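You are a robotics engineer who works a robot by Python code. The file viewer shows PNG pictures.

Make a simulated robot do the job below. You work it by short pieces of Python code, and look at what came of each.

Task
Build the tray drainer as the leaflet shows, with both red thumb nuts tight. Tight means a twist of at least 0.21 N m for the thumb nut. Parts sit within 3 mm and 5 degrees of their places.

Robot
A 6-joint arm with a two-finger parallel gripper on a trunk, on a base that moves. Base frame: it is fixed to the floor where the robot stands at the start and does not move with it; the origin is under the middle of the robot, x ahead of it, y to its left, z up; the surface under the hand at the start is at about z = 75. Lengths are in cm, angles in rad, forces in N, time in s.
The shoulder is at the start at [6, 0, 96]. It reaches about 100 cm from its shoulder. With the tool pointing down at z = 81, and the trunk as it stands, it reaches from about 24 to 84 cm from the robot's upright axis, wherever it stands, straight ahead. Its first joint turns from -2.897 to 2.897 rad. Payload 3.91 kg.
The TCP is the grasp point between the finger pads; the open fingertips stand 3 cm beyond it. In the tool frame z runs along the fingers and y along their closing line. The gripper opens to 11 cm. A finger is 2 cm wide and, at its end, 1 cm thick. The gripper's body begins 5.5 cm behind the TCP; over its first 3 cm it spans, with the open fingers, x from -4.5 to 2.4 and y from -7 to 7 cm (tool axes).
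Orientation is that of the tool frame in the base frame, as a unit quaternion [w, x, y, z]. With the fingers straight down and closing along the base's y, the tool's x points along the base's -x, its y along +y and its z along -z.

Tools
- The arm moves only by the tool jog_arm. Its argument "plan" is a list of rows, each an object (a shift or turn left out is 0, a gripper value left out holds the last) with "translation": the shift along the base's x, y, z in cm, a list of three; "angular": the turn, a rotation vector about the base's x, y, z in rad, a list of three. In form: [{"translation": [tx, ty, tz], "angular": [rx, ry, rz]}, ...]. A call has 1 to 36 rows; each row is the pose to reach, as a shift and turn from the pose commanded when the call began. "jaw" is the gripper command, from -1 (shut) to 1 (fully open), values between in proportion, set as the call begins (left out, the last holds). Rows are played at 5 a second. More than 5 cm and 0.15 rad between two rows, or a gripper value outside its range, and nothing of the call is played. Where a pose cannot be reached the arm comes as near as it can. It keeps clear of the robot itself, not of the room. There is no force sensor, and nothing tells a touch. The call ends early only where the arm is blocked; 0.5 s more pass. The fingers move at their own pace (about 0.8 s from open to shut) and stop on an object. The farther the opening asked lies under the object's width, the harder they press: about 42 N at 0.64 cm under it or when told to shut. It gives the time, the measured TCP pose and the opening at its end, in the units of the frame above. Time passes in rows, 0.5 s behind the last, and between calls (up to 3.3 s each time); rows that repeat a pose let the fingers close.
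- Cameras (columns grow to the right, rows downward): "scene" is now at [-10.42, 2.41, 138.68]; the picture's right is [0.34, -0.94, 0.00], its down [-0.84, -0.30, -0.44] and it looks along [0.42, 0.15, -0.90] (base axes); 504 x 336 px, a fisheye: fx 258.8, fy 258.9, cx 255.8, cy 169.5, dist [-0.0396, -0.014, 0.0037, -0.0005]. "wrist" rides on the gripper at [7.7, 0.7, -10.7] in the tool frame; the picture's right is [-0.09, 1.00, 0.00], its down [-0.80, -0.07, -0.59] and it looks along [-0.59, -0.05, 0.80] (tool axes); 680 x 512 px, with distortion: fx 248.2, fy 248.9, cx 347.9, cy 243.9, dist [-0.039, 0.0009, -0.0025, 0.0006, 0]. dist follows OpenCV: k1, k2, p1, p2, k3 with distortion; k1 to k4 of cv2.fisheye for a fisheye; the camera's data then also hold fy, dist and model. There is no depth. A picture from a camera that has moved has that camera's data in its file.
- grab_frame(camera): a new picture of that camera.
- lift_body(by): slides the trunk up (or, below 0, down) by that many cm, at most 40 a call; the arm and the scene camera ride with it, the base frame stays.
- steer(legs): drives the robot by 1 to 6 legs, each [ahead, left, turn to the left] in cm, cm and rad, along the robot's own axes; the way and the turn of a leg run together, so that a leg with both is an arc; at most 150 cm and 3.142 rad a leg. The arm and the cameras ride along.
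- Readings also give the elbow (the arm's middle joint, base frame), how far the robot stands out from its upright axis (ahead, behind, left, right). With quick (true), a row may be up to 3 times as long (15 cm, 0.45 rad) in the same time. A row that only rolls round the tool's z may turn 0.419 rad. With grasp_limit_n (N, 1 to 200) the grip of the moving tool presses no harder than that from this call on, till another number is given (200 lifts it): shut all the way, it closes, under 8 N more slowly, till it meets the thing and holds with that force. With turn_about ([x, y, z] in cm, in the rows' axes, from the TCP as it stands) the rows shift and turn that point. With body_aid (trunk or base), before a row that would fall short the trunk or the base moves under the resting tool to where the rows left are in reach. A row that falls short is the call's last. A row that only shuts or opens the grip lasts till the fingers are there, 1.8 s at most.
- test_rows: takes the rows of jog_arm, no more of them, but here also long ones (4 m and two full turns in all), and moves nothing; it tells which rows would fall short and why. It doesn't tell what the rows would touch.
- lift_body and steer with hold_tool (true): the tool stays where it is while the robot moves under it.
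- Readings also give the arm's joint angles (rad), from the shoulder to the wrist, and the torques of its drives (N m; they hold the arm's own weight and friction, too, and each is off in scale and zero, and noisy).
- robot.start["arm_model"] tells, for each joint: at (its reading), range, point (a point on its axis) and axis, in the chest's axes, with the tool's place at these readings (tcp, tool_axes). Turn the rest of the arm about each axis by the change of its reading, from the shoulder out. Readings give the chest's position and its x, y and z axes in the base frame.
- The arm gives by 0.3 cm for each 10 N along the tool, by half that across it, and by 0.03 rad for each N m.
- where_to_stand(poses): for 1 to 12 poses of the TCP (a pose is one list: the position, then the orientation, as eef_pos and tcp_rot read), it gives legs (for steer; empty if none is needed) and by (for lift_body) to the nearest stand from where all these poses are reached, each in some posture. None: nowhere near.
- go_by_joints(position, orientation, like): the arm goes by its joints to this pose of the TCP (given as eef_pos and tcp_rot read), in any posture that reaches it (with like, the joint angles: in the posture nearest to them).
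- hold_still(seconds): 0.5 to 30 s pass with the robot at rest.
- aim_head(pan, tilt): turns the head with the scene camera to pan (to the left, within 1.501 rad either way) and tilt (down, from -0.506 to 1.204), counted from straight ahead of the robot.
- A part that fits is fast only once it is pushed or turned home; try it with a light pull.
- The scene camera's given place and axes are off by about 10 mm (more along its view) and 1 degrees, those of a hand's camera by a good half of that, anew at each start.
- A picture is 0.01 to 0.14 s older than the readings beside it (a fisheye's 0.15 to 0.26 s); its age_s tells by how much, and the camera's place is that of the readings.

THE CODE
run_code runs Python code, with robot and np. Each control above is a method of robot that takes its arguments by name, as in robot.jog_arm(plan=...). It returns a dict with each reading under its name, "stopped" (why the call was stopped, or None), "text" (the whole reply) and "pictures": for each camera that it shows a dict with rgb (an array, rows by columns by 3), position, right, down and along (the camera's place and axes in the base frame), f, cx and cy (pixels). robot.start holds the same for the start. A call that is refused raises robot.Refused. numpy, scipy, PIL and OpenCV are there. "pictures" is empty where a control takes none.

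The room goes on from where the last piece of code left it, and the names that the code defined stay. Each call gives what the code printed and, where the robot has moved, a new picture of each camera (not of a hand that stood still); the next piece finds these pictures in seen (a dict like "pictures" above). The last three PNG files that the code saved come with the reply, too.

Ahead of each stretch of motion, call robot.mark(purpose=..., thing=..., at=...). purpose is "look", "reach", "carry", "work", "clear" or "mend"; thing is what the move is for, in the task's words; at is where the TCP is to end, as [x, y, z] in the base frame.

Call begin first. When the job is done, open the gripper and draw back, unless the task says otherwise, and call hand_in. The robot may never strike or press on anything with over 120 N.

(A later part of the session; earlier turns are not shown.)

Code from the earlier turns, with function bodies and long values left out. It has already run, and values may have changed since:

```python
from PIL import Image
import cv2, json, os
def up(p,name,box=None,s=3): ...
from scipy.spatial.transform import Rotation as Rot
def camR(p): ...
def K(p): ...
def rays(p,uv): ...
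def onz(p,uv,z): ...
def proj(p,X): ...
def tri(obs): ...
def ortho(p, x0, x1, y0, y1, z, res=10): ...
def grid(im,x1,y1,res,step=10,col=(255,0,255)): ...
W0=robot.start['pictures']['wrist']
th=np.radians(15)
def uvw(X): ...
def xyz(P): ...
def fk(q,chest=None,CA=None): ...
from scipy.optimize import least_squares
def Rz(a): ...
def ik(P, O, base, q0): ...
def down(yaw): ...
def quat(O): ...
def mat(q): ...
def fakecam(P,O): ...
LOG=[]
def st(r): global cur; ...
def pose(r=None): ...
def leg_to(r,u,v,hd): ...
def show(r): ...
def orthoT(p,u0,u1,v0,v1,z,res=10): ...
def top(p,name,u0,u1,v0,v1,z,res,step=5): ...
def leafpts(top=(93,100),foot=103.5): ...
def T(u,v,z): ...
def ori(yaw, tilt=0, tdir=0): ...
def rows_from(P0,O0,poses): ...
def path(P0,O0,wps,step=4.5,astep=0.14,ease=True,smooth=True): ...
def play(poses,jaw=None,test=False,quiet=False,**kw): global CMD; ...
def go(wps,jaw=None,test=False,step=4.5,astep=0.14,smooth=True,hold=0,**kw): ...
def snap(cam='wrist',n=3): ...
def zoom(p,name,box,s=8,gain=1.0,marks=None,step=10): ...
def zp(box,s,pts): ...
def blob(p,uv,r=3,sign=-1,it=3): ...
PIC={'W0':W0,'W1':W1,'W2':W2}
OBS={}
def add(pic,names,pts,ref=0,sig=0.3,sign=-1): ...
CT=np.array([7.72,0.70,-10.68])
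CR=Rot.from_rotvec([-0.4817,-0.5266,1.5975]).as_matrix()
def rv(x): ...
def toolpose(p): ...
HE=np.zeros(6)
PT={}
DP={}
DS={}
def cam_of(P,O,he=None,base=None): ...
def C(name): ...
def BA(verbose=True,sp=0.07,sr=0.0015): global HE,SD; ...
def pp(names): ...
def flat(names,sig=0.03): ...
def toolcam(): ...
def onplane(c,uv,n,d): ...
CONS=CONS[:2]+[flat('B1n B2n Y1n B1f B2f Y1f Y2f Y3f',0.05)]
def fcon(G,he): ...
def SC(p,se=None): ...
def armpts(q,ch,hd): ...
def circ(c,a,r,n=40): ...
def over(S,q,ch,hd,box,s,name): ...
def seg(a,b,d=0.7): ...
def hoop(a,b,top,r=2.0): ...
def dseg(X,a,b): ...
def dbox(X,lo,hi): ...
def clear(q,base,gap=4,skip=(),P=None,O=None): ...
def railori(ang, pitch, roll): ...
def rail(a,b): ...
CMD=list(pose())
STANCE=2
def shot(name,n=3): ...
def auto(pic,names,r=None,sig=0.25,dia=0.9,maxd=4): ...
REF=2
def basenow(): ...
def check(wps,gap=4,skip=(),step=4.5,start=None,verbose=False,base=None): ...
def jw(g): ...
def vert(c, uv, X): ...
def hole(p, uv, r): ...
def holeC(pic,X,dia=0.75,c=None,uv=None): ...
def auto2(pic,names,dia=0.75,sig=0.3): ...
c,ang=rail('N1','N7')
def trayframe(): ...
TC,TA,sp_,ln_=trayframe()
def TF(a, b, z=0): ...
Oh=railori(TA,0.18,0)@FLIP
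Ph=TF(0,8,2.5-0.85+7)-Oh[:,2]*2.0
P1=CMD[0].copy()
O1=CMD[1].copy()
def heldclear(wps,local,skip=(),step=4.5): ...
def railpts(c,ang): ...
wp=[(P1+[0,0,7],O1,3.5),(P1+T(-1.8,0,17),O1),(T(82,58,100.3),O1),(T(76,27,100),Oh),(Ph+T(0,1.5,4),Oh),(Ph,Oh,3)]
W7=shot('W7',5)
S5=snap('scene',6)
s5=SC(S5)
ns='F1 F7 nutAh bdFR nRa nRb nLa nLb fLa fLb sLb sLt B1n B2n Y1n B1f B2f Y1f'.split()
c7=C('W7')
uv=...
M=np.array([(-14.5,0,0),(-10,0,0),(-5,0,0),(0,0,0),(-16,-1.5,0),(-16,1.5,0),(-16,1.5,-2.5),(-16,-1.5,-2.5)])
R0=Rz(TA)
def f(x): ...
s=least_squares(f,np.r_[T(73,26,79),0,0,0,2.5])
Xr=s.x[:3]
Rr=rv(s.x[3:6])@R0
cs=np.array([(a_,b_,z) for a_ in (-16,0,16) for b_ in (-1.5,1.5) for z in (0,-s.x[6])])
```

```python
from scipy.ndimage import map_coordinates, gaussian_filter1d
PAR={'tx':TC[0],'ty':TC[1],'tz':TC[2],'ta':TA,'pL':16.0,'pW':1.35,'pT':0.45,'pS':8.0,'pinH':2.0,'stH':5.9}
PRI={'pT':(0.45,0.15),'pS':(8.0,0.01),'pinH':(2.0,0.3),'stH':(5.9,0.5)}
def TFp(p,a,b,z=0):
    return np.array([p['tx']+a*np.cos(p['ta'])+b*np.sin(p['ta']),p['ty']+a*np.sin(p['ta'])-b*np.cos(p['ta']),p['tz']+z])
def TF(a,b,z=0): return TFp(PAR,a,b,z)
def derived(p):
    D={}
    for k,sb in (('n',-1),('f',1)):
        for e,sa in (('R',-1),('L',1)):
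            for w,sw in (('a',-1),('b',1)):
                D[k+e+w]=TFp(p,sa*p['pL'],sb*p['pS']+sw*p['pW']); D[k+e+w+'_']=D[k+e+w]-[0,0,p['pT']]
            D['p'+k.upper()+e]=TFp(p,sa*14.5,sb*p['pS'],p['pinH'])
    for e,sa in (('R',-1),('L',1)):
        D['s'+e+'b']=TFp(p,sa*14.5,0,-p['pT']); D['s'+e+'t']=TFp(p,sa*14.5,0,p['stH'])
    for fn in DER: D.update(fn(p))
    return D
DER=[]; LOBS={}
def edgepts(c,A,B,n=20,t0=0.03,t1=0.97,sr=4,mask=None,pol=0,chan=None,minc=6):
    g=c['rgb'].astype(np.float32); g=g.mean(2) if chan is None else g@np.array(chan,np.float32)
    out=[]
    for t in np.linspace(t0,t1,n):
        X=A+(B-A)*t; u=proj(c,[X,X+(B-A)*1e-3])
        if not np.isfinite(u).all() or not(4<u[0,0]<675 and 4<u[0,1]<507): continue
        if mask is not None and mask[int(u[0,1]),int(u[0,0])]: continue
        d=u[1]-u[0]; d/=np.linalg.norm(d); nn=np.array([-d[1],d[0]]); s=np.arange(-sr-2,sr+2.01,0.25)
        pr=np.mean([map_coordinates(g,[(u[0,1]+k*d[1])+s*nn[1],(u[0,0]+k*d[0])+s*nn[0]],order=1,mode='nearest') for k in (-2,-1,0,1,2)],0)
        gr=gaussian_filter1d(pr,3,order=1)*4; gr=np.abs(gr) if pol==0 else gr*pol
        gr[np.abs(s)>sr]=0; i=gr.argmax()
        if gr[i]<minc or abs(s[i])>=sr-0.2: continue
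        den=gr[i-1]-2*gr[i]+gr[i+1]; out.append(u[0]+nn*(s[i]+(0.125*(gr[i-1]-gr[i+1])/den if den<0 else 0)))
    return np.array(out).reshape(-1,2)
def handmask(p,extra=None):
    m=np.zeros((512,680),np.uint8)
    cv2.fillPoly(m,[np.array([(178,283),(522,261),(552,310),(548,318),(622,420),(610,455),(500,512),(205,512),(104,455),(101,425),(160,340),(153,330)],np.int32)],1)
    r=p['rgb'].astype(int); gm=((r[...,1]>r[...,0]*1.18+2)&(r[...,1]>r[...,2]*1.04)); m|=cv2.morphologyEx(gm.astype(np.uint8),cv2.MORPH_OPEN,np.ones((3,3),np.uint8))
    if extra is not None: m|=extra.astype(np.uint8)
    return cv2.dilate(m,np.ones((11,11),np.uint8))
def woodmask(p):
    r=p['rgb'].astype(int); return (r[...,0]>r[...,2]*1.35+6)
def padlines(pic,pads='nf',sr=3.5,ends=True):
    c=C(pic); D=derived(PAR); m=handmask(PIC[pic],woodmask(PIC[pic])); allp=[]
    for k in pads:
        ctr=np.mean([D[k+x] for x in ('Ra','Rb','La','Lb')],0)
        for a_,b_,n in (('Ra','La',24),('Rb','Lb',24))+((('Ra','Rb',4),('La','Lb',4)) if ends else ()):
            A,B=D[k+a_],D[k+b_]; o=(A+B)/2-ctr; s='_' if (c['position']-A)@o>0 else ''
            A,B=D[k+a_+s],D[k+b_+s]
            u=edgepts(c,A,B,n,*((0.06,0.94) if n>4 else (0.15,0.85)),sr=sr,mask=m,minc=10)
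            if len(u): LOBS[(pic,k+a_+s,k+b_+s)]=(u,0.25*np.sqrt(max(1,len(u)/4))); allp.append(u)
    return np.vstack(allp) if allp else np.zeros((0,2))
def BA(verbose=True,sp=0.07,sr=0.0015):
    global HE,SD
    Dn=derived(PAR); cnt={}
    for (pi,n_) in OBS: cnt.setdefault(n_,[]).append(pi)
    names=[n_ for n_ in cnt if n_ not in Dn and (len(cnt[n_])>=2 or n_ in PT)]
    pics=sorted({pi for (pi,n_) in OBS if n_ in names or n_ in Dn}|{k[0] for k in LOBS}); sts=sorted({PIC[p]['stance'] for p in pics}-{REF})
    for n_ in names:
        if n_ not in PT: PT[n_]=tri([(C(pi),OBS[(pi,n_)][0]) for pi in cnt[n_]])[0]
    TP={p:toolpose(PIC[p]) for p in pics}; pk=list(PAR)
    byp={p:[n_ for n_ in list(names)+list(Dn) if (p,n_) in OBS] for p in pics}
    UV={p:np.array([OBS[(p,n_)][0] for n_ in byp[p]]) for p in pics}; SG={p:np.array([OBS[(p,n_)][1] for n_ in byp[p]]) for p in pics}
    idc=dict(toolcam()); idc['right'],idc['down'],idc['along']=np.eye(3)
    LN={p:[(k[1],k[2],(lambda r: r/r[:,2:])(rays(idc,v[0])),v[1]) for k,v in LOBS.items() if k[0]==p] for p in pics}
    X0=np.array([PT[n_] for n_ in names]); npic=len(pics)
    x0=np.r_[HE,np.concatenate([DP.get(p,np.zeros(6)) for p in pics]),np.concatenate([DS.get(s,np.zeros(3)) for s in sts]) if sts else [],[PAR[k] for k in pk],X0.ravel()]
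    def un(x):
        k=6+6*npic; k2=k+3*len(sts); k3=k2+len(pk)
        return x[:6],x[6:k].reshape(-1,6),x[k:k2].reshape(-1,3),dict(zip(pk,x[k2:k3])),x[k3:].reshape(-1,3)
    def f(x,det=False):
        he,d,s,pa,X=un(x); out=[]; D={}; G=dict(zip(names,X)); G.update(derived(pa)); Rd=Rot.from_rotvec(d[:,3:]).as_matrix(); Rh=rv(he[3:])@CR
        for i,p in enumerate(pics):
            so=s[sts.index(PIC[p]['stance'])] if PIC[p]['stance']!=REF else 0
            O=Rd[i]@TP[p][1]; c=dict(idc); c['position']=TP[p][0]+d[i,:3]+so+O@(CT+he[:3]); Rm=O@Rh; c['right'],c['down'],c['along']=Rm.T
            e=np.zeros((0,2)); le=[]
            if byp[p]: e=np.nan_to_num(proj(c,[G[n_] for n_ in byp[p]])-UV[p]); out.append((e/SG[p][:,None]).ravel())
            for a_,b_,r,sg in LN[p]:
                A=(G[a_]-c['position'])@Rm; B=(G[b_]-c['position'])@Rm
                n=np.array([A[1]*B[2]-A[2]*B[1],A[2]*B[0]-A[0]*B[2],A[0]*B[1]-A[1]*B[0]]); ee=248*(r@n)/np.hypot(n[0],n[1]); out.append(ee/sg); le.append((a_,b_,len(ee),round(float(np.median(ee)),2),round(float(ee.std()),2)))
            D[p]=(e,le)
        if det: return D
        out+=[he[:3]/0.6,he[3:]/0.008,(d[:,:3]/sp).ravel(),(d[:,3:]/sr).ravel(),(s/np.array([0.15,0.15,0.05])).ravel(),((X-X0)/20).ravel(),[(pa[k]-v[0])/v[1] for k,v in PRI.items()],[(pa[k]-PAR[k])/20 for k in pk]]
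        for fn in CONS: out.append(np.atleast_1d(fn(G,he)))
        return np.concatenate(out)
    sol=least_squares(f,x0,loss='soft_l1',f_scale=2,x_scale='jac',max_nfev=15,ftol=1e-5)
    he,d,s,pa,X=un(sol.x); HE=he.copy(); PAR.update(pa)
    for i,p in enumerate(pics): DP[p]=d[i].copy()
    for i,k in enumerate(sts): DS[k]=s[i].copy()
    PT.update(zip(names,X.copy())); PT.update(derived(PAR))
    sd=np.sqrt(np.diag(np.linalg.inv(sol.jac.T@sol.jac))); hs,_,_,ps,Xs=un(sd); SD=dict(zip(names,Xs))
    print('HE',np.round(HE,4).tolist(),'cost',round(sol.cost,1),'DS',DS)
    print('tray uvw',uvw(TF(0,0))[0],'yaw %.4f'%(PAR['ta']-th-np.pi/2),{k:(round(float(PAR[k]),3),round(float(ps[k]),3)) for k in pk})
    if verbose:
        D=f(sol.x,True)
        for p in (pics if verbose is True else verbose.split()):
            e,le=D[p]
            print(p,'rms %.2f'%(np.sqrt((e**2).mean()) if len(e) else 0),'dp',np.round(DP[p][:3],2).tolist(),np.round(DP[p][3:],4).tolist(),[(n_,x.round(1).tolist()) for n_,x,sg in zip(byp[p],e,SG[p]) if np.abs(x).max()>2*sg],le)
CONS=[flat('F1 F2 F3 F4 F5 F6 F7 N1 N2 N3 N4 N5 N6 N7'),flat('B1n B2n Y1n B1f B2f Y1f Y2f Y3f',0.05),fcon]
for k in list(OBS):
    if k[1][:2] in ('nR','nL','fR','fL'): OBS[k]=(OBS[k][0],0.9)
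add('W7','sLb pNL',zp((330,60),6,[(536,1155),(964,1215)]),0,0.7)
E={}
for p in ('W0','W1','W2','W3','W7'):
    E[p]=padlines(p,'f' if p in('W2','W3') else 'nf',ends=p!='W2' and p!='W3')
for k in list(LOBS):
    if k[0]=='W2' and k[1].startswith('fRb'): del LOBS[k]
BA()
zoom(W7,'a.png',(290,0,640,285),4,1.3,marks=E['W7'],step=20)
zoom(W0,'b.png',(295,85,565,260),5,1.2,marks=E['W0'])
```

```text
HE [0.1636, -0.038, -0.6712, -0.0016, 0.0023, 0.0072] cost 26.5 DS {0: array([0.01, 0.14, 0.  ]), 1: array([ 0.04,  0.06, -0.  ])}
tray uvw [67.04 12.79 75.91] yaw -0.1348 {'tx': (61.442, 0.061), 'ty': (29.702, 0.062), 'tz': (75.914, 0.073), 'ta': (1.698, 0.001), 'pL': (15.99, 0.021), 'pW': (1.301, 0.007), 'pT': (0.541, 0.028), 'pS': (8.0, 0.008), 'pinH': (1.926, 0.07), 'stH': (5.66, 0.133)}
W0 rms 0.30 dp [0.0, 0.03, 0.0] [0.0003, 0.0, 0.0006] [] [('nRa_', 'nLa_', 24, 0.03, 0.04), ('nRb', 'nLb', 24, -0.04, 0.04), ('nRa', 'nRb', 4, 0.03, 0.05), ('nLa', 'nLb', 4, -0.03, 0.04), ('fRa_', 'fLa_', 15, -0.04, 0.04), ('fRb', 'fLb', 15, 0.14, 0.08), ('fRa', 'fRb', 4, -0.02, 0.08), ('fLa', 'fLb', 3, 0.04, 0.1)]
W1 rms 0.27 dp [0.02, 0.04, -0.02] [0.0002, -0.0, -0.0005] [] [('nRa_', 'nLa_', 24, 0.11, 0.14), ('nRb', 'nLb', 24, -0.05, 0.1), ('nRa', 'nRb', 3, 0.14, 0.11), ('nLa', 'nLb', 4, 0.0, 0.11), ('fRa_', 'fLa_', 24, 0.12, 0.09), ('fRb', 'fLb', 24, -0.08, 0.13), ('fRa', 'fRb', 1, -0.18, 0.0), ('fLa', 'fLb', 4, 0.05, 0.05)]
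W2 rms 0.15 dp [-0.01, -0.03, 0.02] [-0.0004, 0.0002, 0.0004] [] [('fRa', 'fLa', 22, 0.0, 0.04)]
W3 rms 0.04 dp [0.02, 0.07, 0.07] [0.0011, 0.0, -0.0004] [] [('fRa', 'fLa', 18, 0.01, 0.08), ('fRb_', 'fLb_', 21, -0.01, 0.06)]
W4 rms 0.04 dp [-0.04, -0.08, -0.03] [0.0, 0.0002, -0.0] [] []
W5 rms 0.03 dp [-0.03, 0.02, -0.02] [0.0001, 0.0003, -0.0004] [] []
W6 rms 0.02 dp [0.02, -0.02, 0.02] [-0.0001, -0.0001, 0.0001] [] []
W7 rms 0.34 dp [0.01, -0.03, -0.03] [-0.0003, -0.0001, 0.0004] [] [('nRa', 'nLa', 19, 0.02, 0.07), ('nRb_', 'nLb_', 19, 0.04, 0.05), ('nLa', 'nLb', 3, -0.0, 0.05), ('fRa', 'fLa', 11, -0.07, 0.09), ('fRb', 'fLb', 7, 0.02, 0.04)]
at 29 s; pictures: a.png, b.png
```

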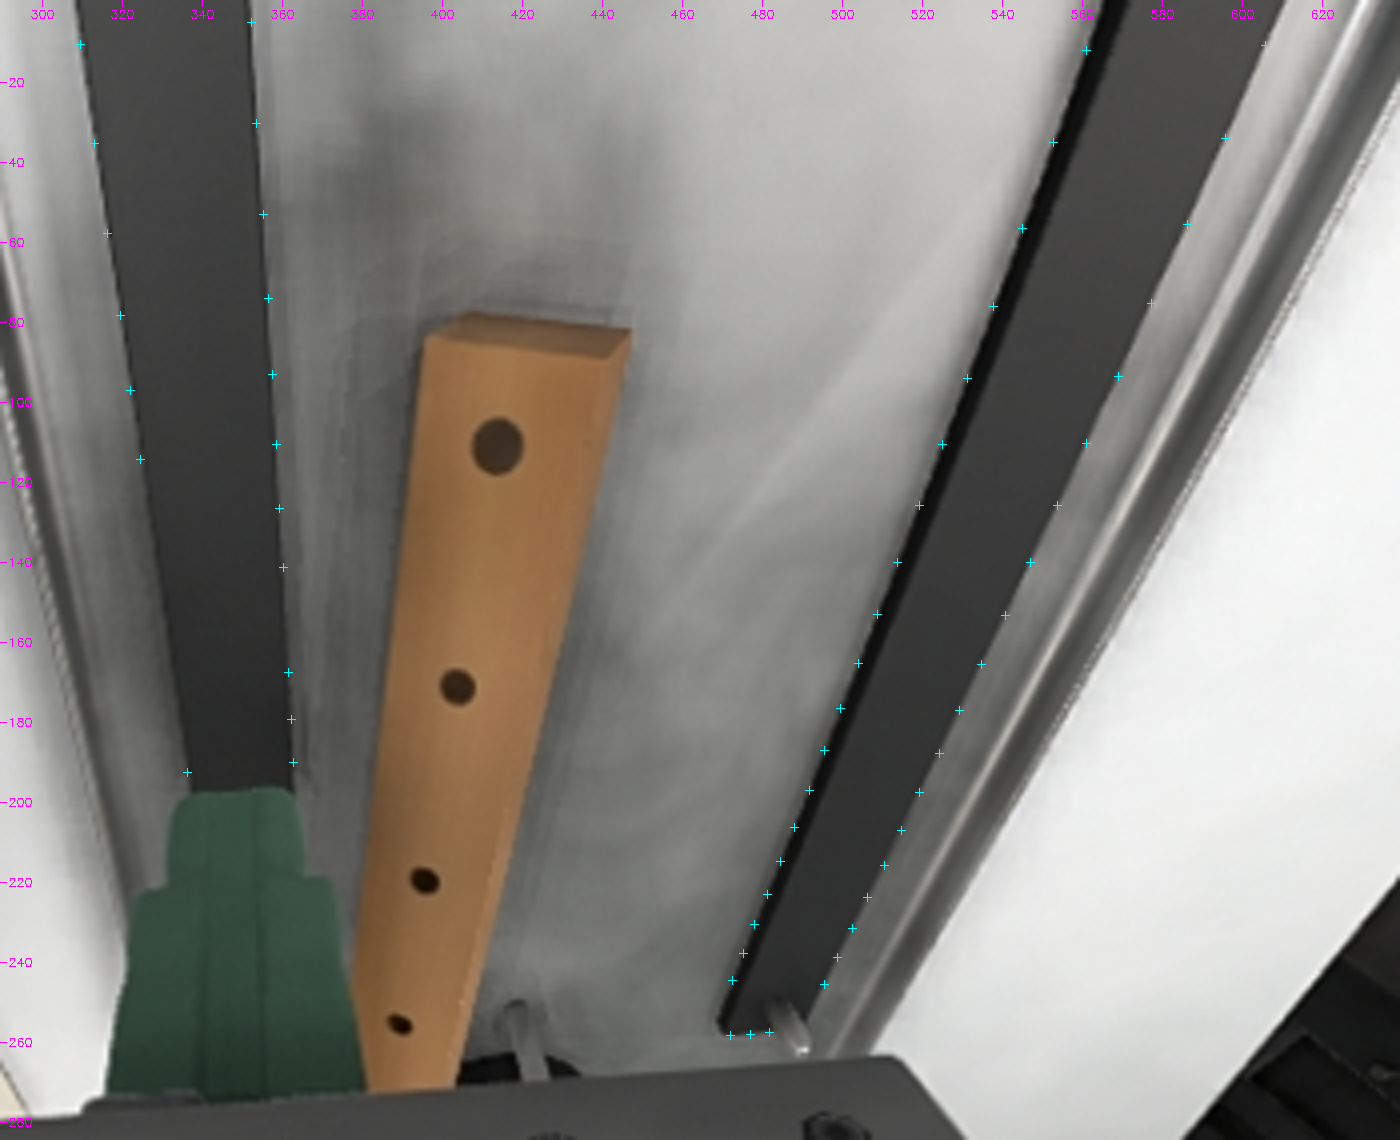

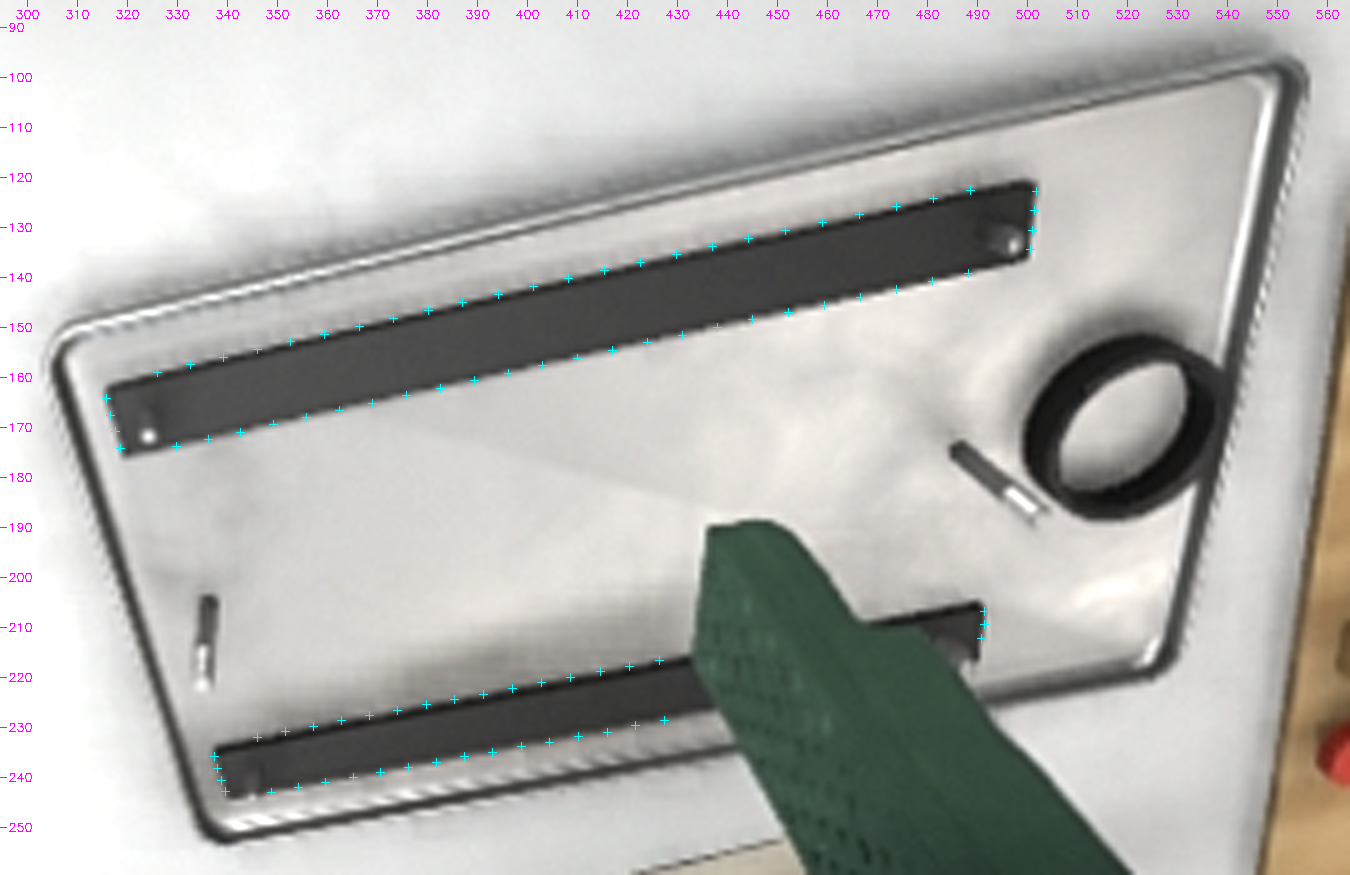

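```python
def fitrail(pic,X0,R0,holes,edges=True,H=2.45,c=None,prior=None,sr=5,mask=None,name=None):
    c=c or C(pic); X=X0.copy(); Rr=R0.copy(); p=PIC[pic]
    m=handmask(p) if mask is None else mask
    for it in range(2):
        ho=[]
        for x in holes:
            Y=X+x*Rr[:,0]; r=0.5*(0.95 if abs(x)>12 else 0.77)*248/((Y-c['position'])@c['along'])
            _,cn=hole(p,proj(c,Y)[0],r); cn=cn[(cn[:,1]>1)][::6]
            Z=(onplane(c,cn,Rr[:,2],Y@Rr[:,2])-Y)@Rr[:,:2]
            s=least_squares(lambda t: np.linalg.norm(Z-t[:2],axis=1)-t[2],[0,0,.4],loss='soft_l1',f_scale=0.02)
            ho.append((x,proj(c,Y+Rr[:,:2]@s.x[:2])[0],2*s.x[2]))
        ln=[]
        if edges:
            cl=(c['position']-X)@Rr
            for sy in (-1,1):
                z=-H if cl[1]*sy>1.5 else 0
                A=np.array([-16,sy*1.5,z]); B=np.array([16,sy*1.5,z])
                u=edgepts(c,X+Rr@A,X+Rr@B,60,sr=sr if it==0 else 2.5,mask=m,chan=(1,0,-1),minc=3)
                if len(u)>3: ln.append((A,B,u,rays(c,u)))
        def f(x):
            Xx=X+x[:3]; Rx=rv(x[3:6])@Rr; o=[(proj(c,Xx+h*Rx[:,0])[0]-uv)/0.2 for h,uv,_ in ho]
            for A,B,u,r in ln:
                n=np.cross(Xx+Rx@A-c['position'],Xx+Rx@B-c['position']); n/=np.linalg.norm(n); o.append(248*(r@n)/(r@c['along'])/(0.25*np.sqrt(max(1,len(u)/5))))
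            if prior: o.append(prior(Xx,Rx))
            return np.concatenate(o+[x[:3]/2,x[3:]/0.3])
        s=least_squares(f,np.zeros(6),loss='soft_l1'); X=X+s.x[:3]; Rr=rv(s.x[3:])@Rr
    print('railfit rms %.2f'%np.sqrt((s.fun**2).mean()),'dia',[round(float(h[2]),2) for h in ho],'edges',[len(l[2]) for l in ln],'sd',np.sqrt(np.diag(np.linalg.inv(s.jac.T@s.jac))).round(4).tolist())
    if name: zoom(p,name,(200,0,520,290),4,1.4,marks=np.vstack([l[2] for l in ln]+[[h[1] for h in ho]]),step=20)
    return X,Rr
Xr,Rr=fitrail('W7',Xr,Rr,[-14.5,-10,-5,0]); print(uvw(Xr),uvw(Rr.T))
def graspori(Rr): return np.stack([-Rr[:,0],Rr[:,1],-Rr[:,2]],1)
Og=graspori(Rr); Pg=Xr+Rr[:,2]*(3-1.9)
wp=[(Pg+Rr[:,2]*4.2,Og)]
check(wp+[(Pg,Og)],4.0)
robot.mark(purpose="mend", thing="first rail", at=Pg.round(1).tolist())
go(wp,jaw=jw(4.0),step=3.5)
W8=shot('W8')
Xr2,Rr2=fitrail('W8',Xr,Rr,[-5,0],name='a.png'); print(uvw(Xr2),uvw(Rr2.T))
```

```text
railfit rms 0.09 dia [0.9, 0.76, 0.75, 0.73] edges [22, 36] sd [0.0155, 0.0373, 0.036, 0.0058, 0.0071, 0.0018]
[[72.75 23.   78.68]] [[ 0.22  0.97  0.04]
 [-0.87  0.18  0.46]
 [ 0.44 -0.14  0.89]]
6 rows; ik err 0.00 min elbow 0.95 q end [ 0.32  1.21  0.    1.    0.1   1.4  -1.47] worst (1.9, 'studs', 'fing')
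t 30.5 stopped None TCP uvw [74.86 22.48 83.65] rot(err from down, table axes) [1.321, 0.457, 0.147] gap 4.01
   q [0.326, 1.168, 0.0, 0.953, 0.096, 1.491, -1.464] tau [0.13, -25.89, -0.29, -5.38, -0.55, 0.55, -0.09] base [13.29 30.06] 0.509 chest z 104.06
   meas-cmd uvw [-0.22  0.2   0.26]
railfit rms 0.21 dia [0.71, 0.77] edges [35, 34] sd [0.0338, 0.0222, 0.0564, 0.0112, 0.0784, 0.0063]
[[72.56 23.14 78.67]] [[ 0.22  0.97  0.04]
 [-0.87  0.18  0.47]
 [ 0.45 -0.14  0.88]]
at 30 s; pictures: scene, wrist, a.png
```

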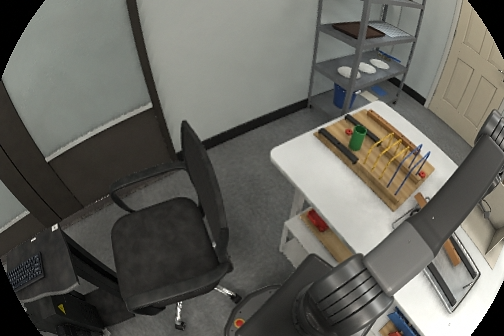

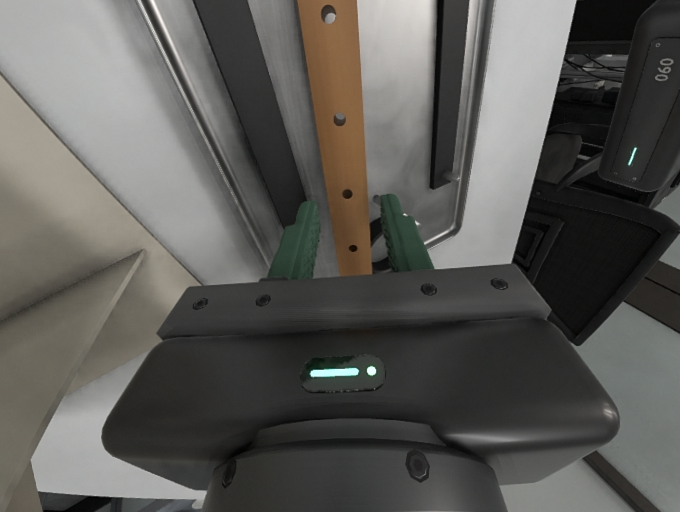

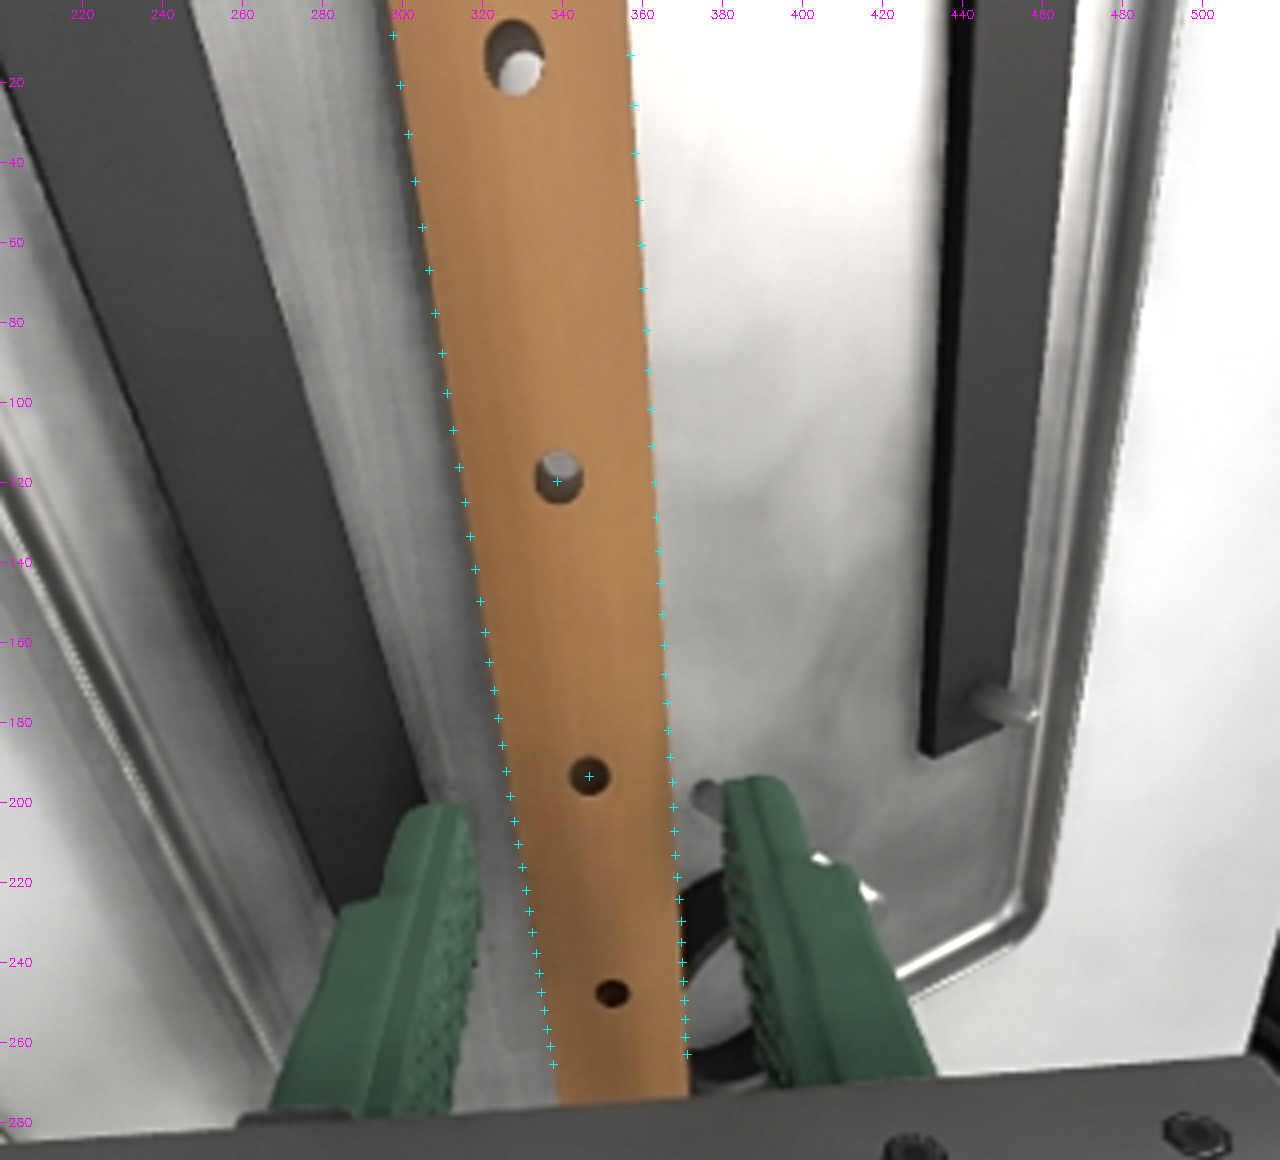

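```python
def hole(p,uv,r,chan=(1,0,-1)):
    g=p['rgb'].astype(np.float32)@np.array(chan,np.float32); s=8
    for it in range(2):
        x0,y0=int(round(uv[0])),int(round(uv[1])); R_=int(r*1.5+3)
        a=cv2.getRectSubPix(g,(2*R_+1,2*R_+1),(x0,y0)); b=cv2.resize(a,None,fx=s,fy=s,interpolation=cv2.INTER_CUBIC)
        bg=np.median(np.r_[a[0],a[-1],a[:,0],a[:,-1]]); fg=np.percentile(a[a<bg*0.7],40) if (a<bg*0.7).sum()>2 else a.min()
        m=(b<0.55*bg+0.45*fg).astype(np.uint8); cs,_=cv2.findContours(m,cv2.RETR_EXTERNAL,cv2.CHAIN_APPROX_NONE)
        cs=[c_ for c_ in cs if len(c_)>20]; cc=min(cs,key=lambda c_: np.linalg.norm(c_[:,0].mean(0)-b.shape[0]/2))
        (ex,ey),(A,B),an=cv2.fitEllipse(cc); uv=(x0-R_+(ex+.5)/s-.5,y0-R_+(ey+.5)/s-.5)
    return uv,((cc[:,0]+.5)/s-.5+[x0-R_,y0-R_])
def shot(name,n=3):
    p=snap('wrist',n); p['stance']=STANCE; p['cmd']=(CMD[0].copy(),CMD[1].copy()); PIC[name]=p; return p
W8['cmd']=(CMD[0].copy(),CMD[1].copy())
def bias(name):
    c=C(name); b=c['P']-PIC[name]['cmd'][0]; r=Rot.from_matrix(c['O']@PIC[name]['cmd'][1].T).as_rotvec()
    print(name,'true-cmd uvw',uvw(b)[0],'rot',uvw(r)[0].round(4).tolist()); return b,r
padlines('W8',sr=5); BA('W8'); b,r_=bias('W8')
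Xr,Rr=fitrail('W8',Xr,Rr,[-10,-5,0,5],prior=lambda X,Rx: [(Rx[:,1]@Rr[:,2])/0.01]); print(uvw(Xr),uvw(Rr.T))
Og=graspori(Rr); Pg=Xr+Rr[:,2]*(3-1.9)
go([(Pg-b,rv(-r_)@Og,1.6)])
W9=shot('W9')
play([tuple(CMD)]*2,jaw=-1)
W10=shot('W10')
a=zoom(W9,None,(180,0,500,290),2.4,1.5,step=20); b_=zoom(W10,None,(180,0,500,290),2.4,1.5,step=20); Image.fromarray(np.hstack([a,b_])).save('a.png')
```

```text
HE [0.1692, -0.0324, -0.691, -0.0017, 0.0023, 0.0081] cost 30.3 DS {0: array([-0.03,  0.16,  0.  ]), 1: array([ 0.  ,  0.06, -0.  ])}
tray uvw [66.98 12.81 75.96] yaw -0.1357 {'tx': (61.382, 0.058), 'ty': (29.712, 0.055), 'tz': (75.956, 0.066), 'ta': (1.697, 0.001), 'pL': (15.983, 0.021), 'pW': (1.297, 0.005), 'pT': (0.564, 0.02), 'pS': (7.999, 0.008), 'pinH': (1.915, 0.069), 'stH': (5.648, 0.133)}
W8 rms 0.00 dp [0.12, -0.03, -0.03] [-0.0004, -0.0008, 0.0006] [] [('nRa', 'nLa', 11, -0.05, 0.06), ('nRb_', 'nLb_', 11, 0.05, 0.09), ('nLa', 'nLb', 4, -0.06, 0.1), ('fRa', 'fLa', 9, 0.02, 0.07), ('fRb_', 'fLb_', 5, -0.01, 0.05)]
W8 true-cmd uvw [-0.06  0.14  0.27] rot [-0.0043, 0.0025, 0.003]
railfit rms 0.19 dia [0.77, 0.77, 0.77, 0.76] edges [35, 34] sd [0.0101, 0.0077, 0.019, 0.0041, 0.0098, 0.0021]
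[[72.69 23.   78.72]] [[ 0.23  0.97  0.04]
 [-0.87  0.18  0.46]
 [ 0.44 -0.14  0.89]]
t 31.5 stopped None TCP uvw [73.16 22.96 79.64] rot(err from down, table axes) [1.312, 0.452, 0.169] gap 4.01
   q [0.328, 1.199, 0.0, 1.025, 0.115, 1.384, -1.48] tau [-0.95, -26.44, 0.01, -5.16, -0.45, 0.33, -0.07] base [13.29 30.06] 0.509 chest z 104.06
   meas-cmd uvw [-0.07  0.25  0.21]
t 32.5 stopped None TCP uvw [73.18 22.97 79.64] rot(err from down, table axes) [1.312, 0.452, 0.169] gap 2.99
   q [0.328, 1.199, 0.0, 1.025, 0.117, 1.386, -1.48] tau [-0.4, -26.41, -0.32, -4.56, -0.45, 0.45, -0.1] base [13.29 30.06] 0.509 chest z 104.06
   meas-cmd uvw [-0.05  0.26  0.21]
at 33 s; pictures: scene, wrist, a.png
```

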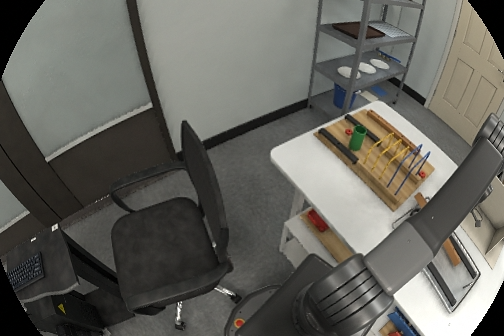

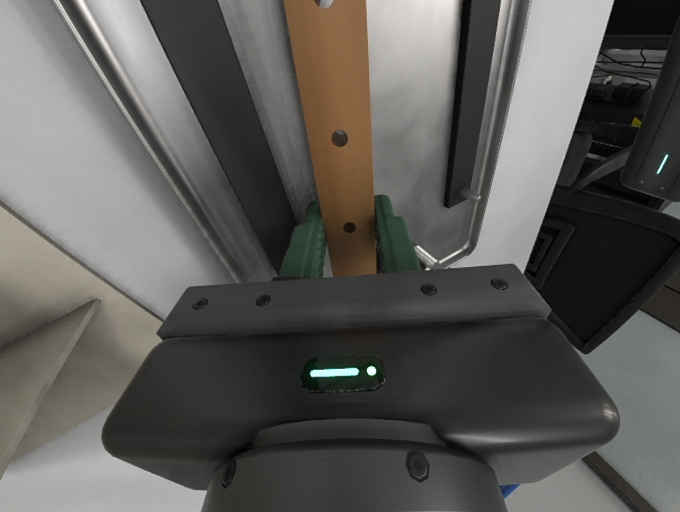

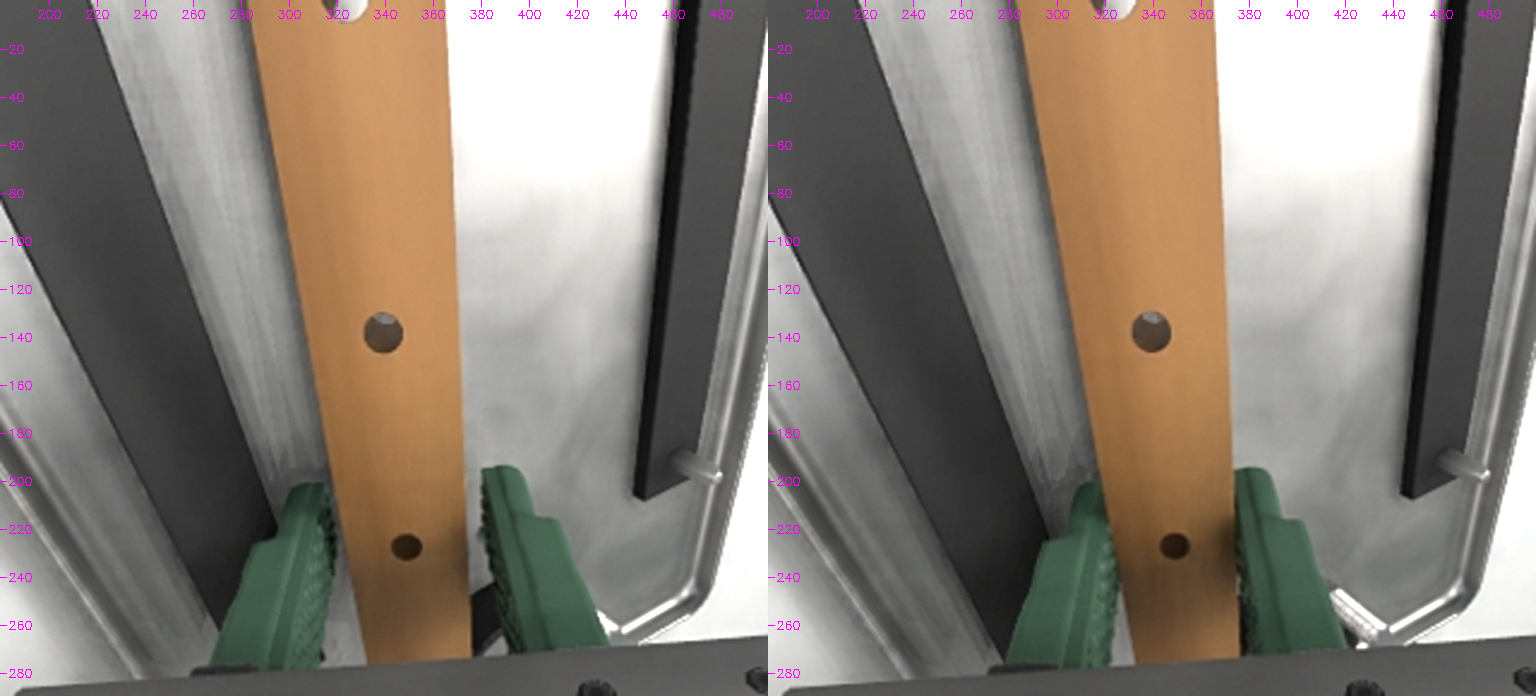

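```python
def inhand(pic,L0,holes,roll_sd=0.006,name=None,roll=0):
    tc=toolcam(); tc['rgb']=PIC[pic]['rgb']
    X,Rr=fitrail(pic,L0[0],L0[1],holes,c=tc,prior=lambda X,Rx: [(Rx[1,2]-roll)/roll_sd],name=name)
    print('in hand',X.round(3).tolist(),'axis',Rr[:,0].round(4).tolist(),'up',Rr[:,2].round(4).tolist()); return X,Rr
c=C('W10'); H1=inhand('W10',(c['O'].T@(Xr-c['P']),c['O'].T@Rr),[-5,0])
def toolfor(H,X,Rw):
    O=Rw@H[1].T; return X-O@H[0],O
RH=2.45
Ph,Oh=toolfor(H1,TF(0,8,RH+3.0),Rz(PAR['ta']))
P1,O1=CMD[0].copy(),CMD[1].copy()
Om=rv(0.5*Rot.from_matrix(Oh@O1.T).as_rotvec())@O1
wp=[(P1+T(0.4,0,3.2),O1,2),(0.5*(P1+Ph)+[0,0,3.2],Om,2.5),(Ph-b,Oh,2.5)]
check(wp,3.0); heldclear(wp,(np.vstack([seg((-16,y,z),(16,y,z),1) for y in (-1.5,1.5) for z in (0,-RH)])@H1[1].T+H1[0]))
robot.mark(purpose="carry", thing="first rail", at=(Ph-[0,0,3]).round(1).tolist())
go(wp)
W11=shot('W11',5)
if cur['finger_gap']>2:
    H2=inhand('W11',H1,[-5,0])
    E=padlines('W11',sr=6); zoom(W11,'a.png',(200,0,680,290),3.2,1.3,marks=E,step=20)
```

```text
railfit rms 0.28 dia [0.77, 0.76] edges [17, 15] sd [0.0118, 0.0083, 0.0303, 0.006, 0.0053, 0.0013]
in hand [0.061, 0.004, 0.892] axis [-1.0, 0.0006, -0.003] up [0.003, 0.0001, -1.0]
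8 rows; ik err 0.00 min elbow 1.00 q end [ 0.48  1.05  0.    1.23 -0.01  0.86 -1.66] worst (2.1, 'studs', 'fing')
held: [(2.1, 'studs'), (2.4, 'studs'), (3.0, 'studs'), (3.8, 'studs'), (4.6, 'studs'), (4.5, 'studs'), (5.5, 'studs'), (6.0, 'studs')]
t 34.5 stopped None TCP uvw [74.99 11.75 81.98] rot(err from down, table axes) [1.432, -0.001, -0.004] gap 2.99
   q [0.473, 1.042, 0.0, 1.248, -0.005, 0.85, -1.656] tau [-1.27, -25.26, -0.1, -5.79, -0.57, 0.11, -0.04] base [13.29 30.06] 0.509 chest z 104.06
   meas-cmd uvw [ 0.01  0.1  -0.04]
railfit rms 0.40 dia [0.75, 0.78] edges [17, 15] sd [0.012, 0.0098, 0.0342, 0.006, 0.0058, 0.0015]
in hand [0.061, -0.007, 0.886] axis [-1.0, -0.0019, -0.0046] up [0.0046, -0.0008, -1.0]
at 34 s; pictures: scene, wrist, a.png
```

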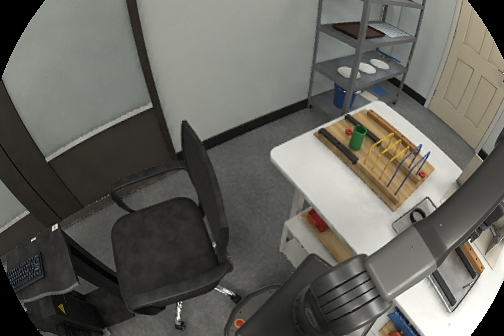

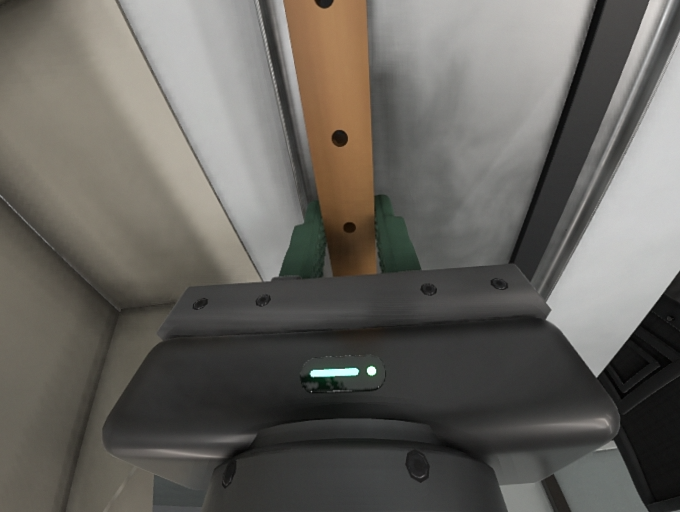

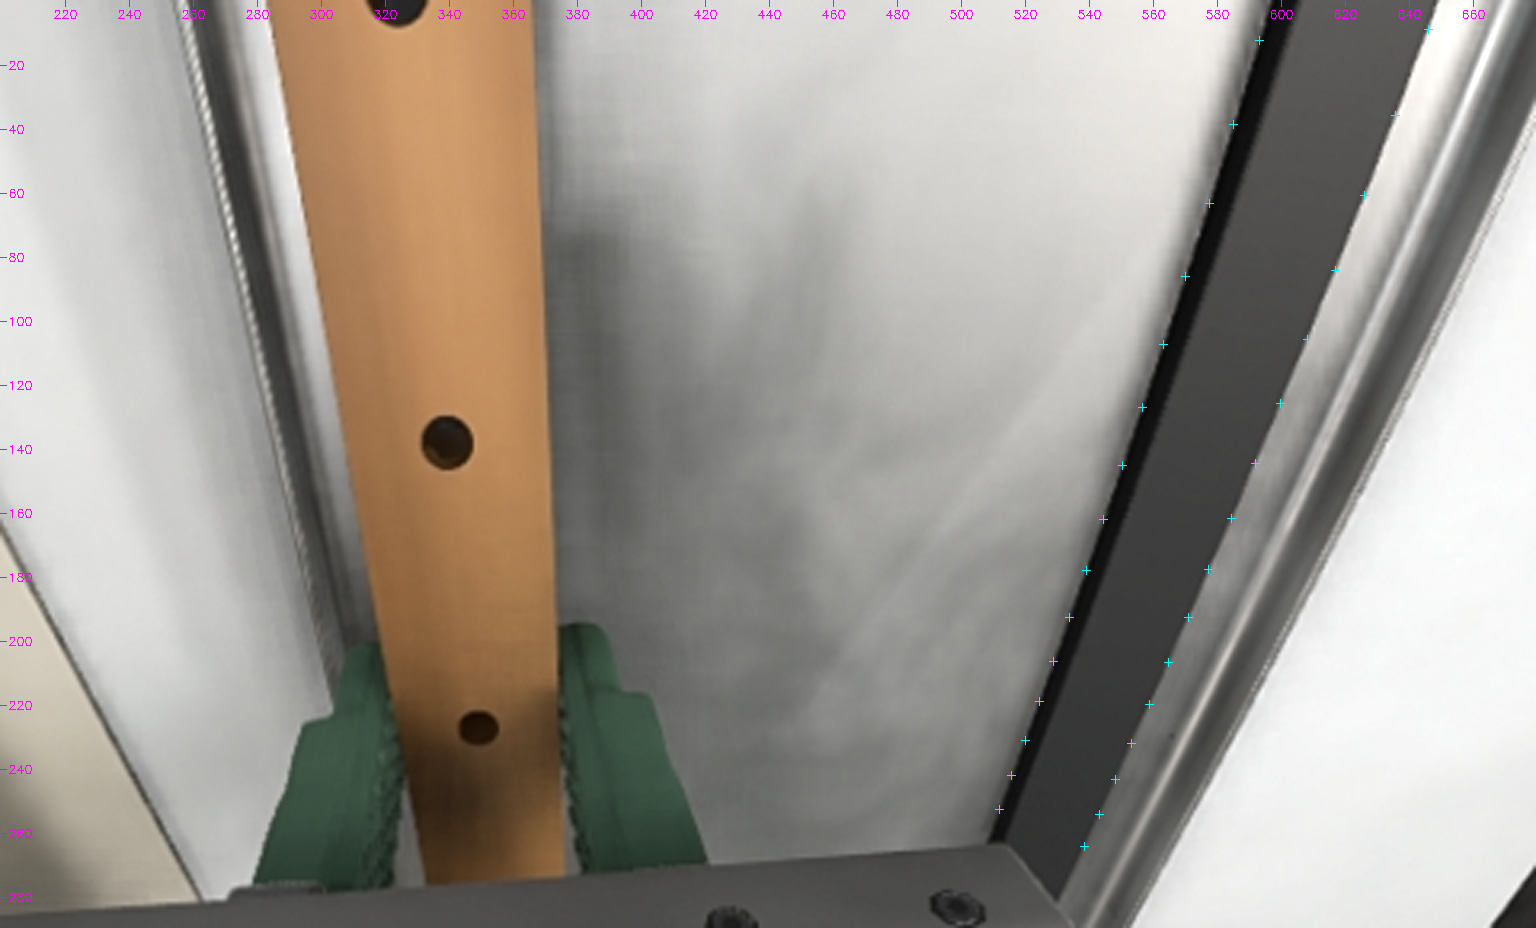

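```python
a=zoom(W7,None,(120,230,280,290),9,2.2); b_=zoom(W11,None,(95,275,195,335),9,2.2); c_=zoom(W11,None,(0,180,60,240),9,1.5)
Image.fromarray(np.vstack([a,np.hstack([b_,c_])])).save('a.png')
padlines('W9',sr=6); padlines('W10',sr=6)
BA('W9 W10 W11')
for k in ('W9','W10','W11'): bias(k)
def railerr(pic,H,b_=8):
    c=C(pic); X=c['P']+c['O']@H[0]; Rw=c['O']@H[1]; e=np.array([np.cos(PAR['ta']),np.sin(PAR['ta']),0]); n=np.array([e[1],-e[0],0])
    for s in (-14.5,14.5):
        Y=X+Rw@np.array([s,0,-RH])-TF(s,b_,0); print(' hole',s,'along %.3f across %.3f height %.2f'%(Y@e,Y@n,Y[2]))
    print(' roll %.4f'%(Rw[:,2]@n)); return X,Rw
railerr('W11',H2);
```

```text
HE [0.1725, -0.0349, -0.7023, -0.0016, 0.0023, 0.0081] cost 37.8 DS {0: array([-0.02,  0.18,  0.01]), 1: array([0.01, 0.07, 0.  ])}
tray uvw [66.99 12.82 76.  ] yaw -0.1358 {'tx': (61.394, 0.043), 'ty': (29.72, 0.047), 'tz': (76.005, 0.059), 'ta': (1.697, 0.001), 'pL': (15.974, 0.02), 'pW': (1.294, 0.004), 'pT': (0.587, 0.012), 'pS': (7.998, 0.008), 'pinH': (1.903, 0.069), 'stH': (5.631, 0.133)}
W9 rms 0.00 dp [0.02, -0.01, -0.09] [-0.0005, -0.0009, 0.0002] [] [('nRa', 'nLa', 10, -0.07, 0.05), ('nRb_', 'nLb_', 10, 0.05, 0.14), ('nLa', 'nLb', 4, -0.0, 0.03), ('fRa', 'fLa', 7, 0.03, 0.04), ('fRb', 'fLb', 6, 0.01, 0.11)]
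W10 rms 0.00 dp [0.01, -0.01, -0.08] [-0.0005, -0.0007, 0.0001] [] [('nRa', 'nLa', 10, -0.09, 0.06), ('nRb_', 'nLb_', 10, -0.02, 0.15), ('nLa', 'nLb', 4, -0.01, 0.02), ('fRa', 'fLa', 7, -0.01, 0.06), ('fRb', 'fLb', 7, 0.05, 0.09)]
W11 rms 0.00 dp [-0.05, -0.01, 0.08] [0.0004, 0.0008, 0.0006] [] [('nRa', 'nLa', 16, 0.04, 0.08), ('nRb_', 'nLb_', 15, -0.02, 0.07)]
W9 true-cmd uvw [-0.11  0.19  0.2 ] rot [0.004, 0.0017, -0.0002]
W10 true-cmd uvw [-0.1   0.21  0.21] rot [0.0043, 0.0025, -0.0006]
W11 true-cmd uvw [-0.06  0.15  0.07] rot [-0.0003, -0.0003, -0.0008]
 hole -14.5 along 0.010 across -0.053 height 2.74
 hole 14.5 along 0.009 across 0.039 height 2.78
 roll 0.0006
at 34 s; pictures: a.png
```

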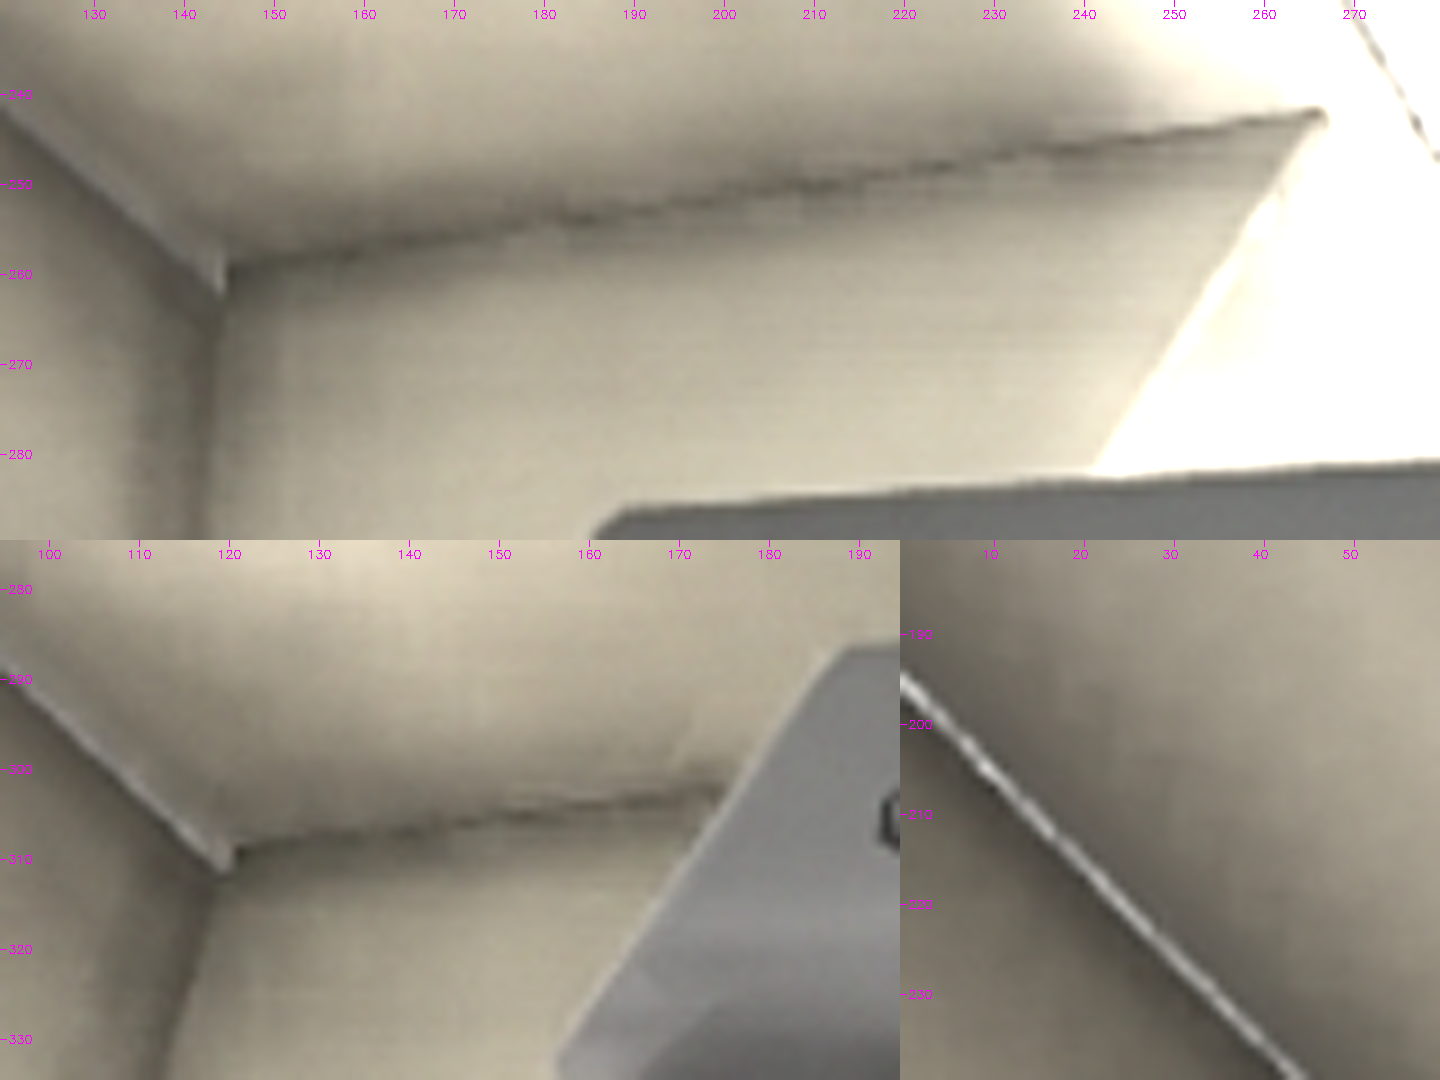

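```python
def servo(pic,H,X,Rw,gain=1.0):
    # commanded pose that brings the held part (H in the tool) to X,Rw, from what picture pic shows
    c=C(pic); Pt,Ot=toolfor(H,X,Rw); P0,O0=PIC[pic]['cmd']
    dr=Rot.from_matrix(Ot@c['O'].T).as_rotvec()
    return P0+(Pt-c['P']),rv(gain*dr)@O0
Pc,Oc=servo('W11',H2,TF(0,8,RH+1.3),Rz(PAR['ta']),0.7)
go([(np.r_[Pc[:2],CMD[0][2]-0.4],Oc,0.5),(Pc,Oc,0.5)])
W12=shot('W12'); H3=inhand('W12',H2,[-5,0]); padlines('W12',sr=6); BA('W12'); bias('W12'); railerr('W12',H3);
```

```text
t 35.6 stopped None TCP uvw [74.87 11.83 80.69] rot(err from down, table axes) [1.436, -0.001, -0.004] gap 2.99
   q [0.473, 1.066, 0.0, 1.244, -0.007, 0.827, -1.656] tau [0.41, -24.26, 0.09, -5.03, -0.38, 0.29, 0.01] base [13.3  30.06] 0.509 chest z 104.06
   meas-cmd uvw [-0.11  0.19  0.12]
railfit rms 0.24 dia [0.76, 0.74] edges [16, 15] sd [0.0115, 0.0081, 0.0299, 0.006, 0.0052, 0.0013]
in hand [0.06, -0.012, 0.906] axis [-1.0, -0.0017, -0.0001] up [0.0001, -0.0006, -1.0]
HE [0.1692, -0.0357, -0.701, -0.0017, 0.0024, 0.0082] cost 38.4 DS {0: array([-0.02,  0.18,  0.01]), 1: array([0.  , 0.07, 0.  ])}
tray uvw [66.99 12.82 76.  ] yaw -0.1359 {'tx': (61.389, 0.04), 'ty': (29.72, 0.047), 'tz': (75.999, 0.058), 'ta': (1.697, 0.001), 'pL': (15.975, 0.02), 'pW': (1.294, 0.004), 'pT': (0.585, 0.012), 'pS': (7.998, 0.008), 'pinH': (1.904, 0.069), 'stH': (5.633, 0.133)}
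W12 rms 0.00 dp [0.02, 0.0, 0.01] [-0.0004, 0.0001, -0.0003] [] [('nRa', 'nLa', 16, 0.05, 0.07), ('nRb_', 'nLb_', 14, -0.04, 0.06)]
W12 true-cmd uvw [-0.07  0.18  0.17] rot [-0.001, 0.0005, -0.0008]
 hole -14.5 along 0.013 across -0.019 height 1.45
 hole 14.5 along 0.013 across 0.003 height 1.31
 roll 0.0006
at 36 s; pictures: scene, wrist
```

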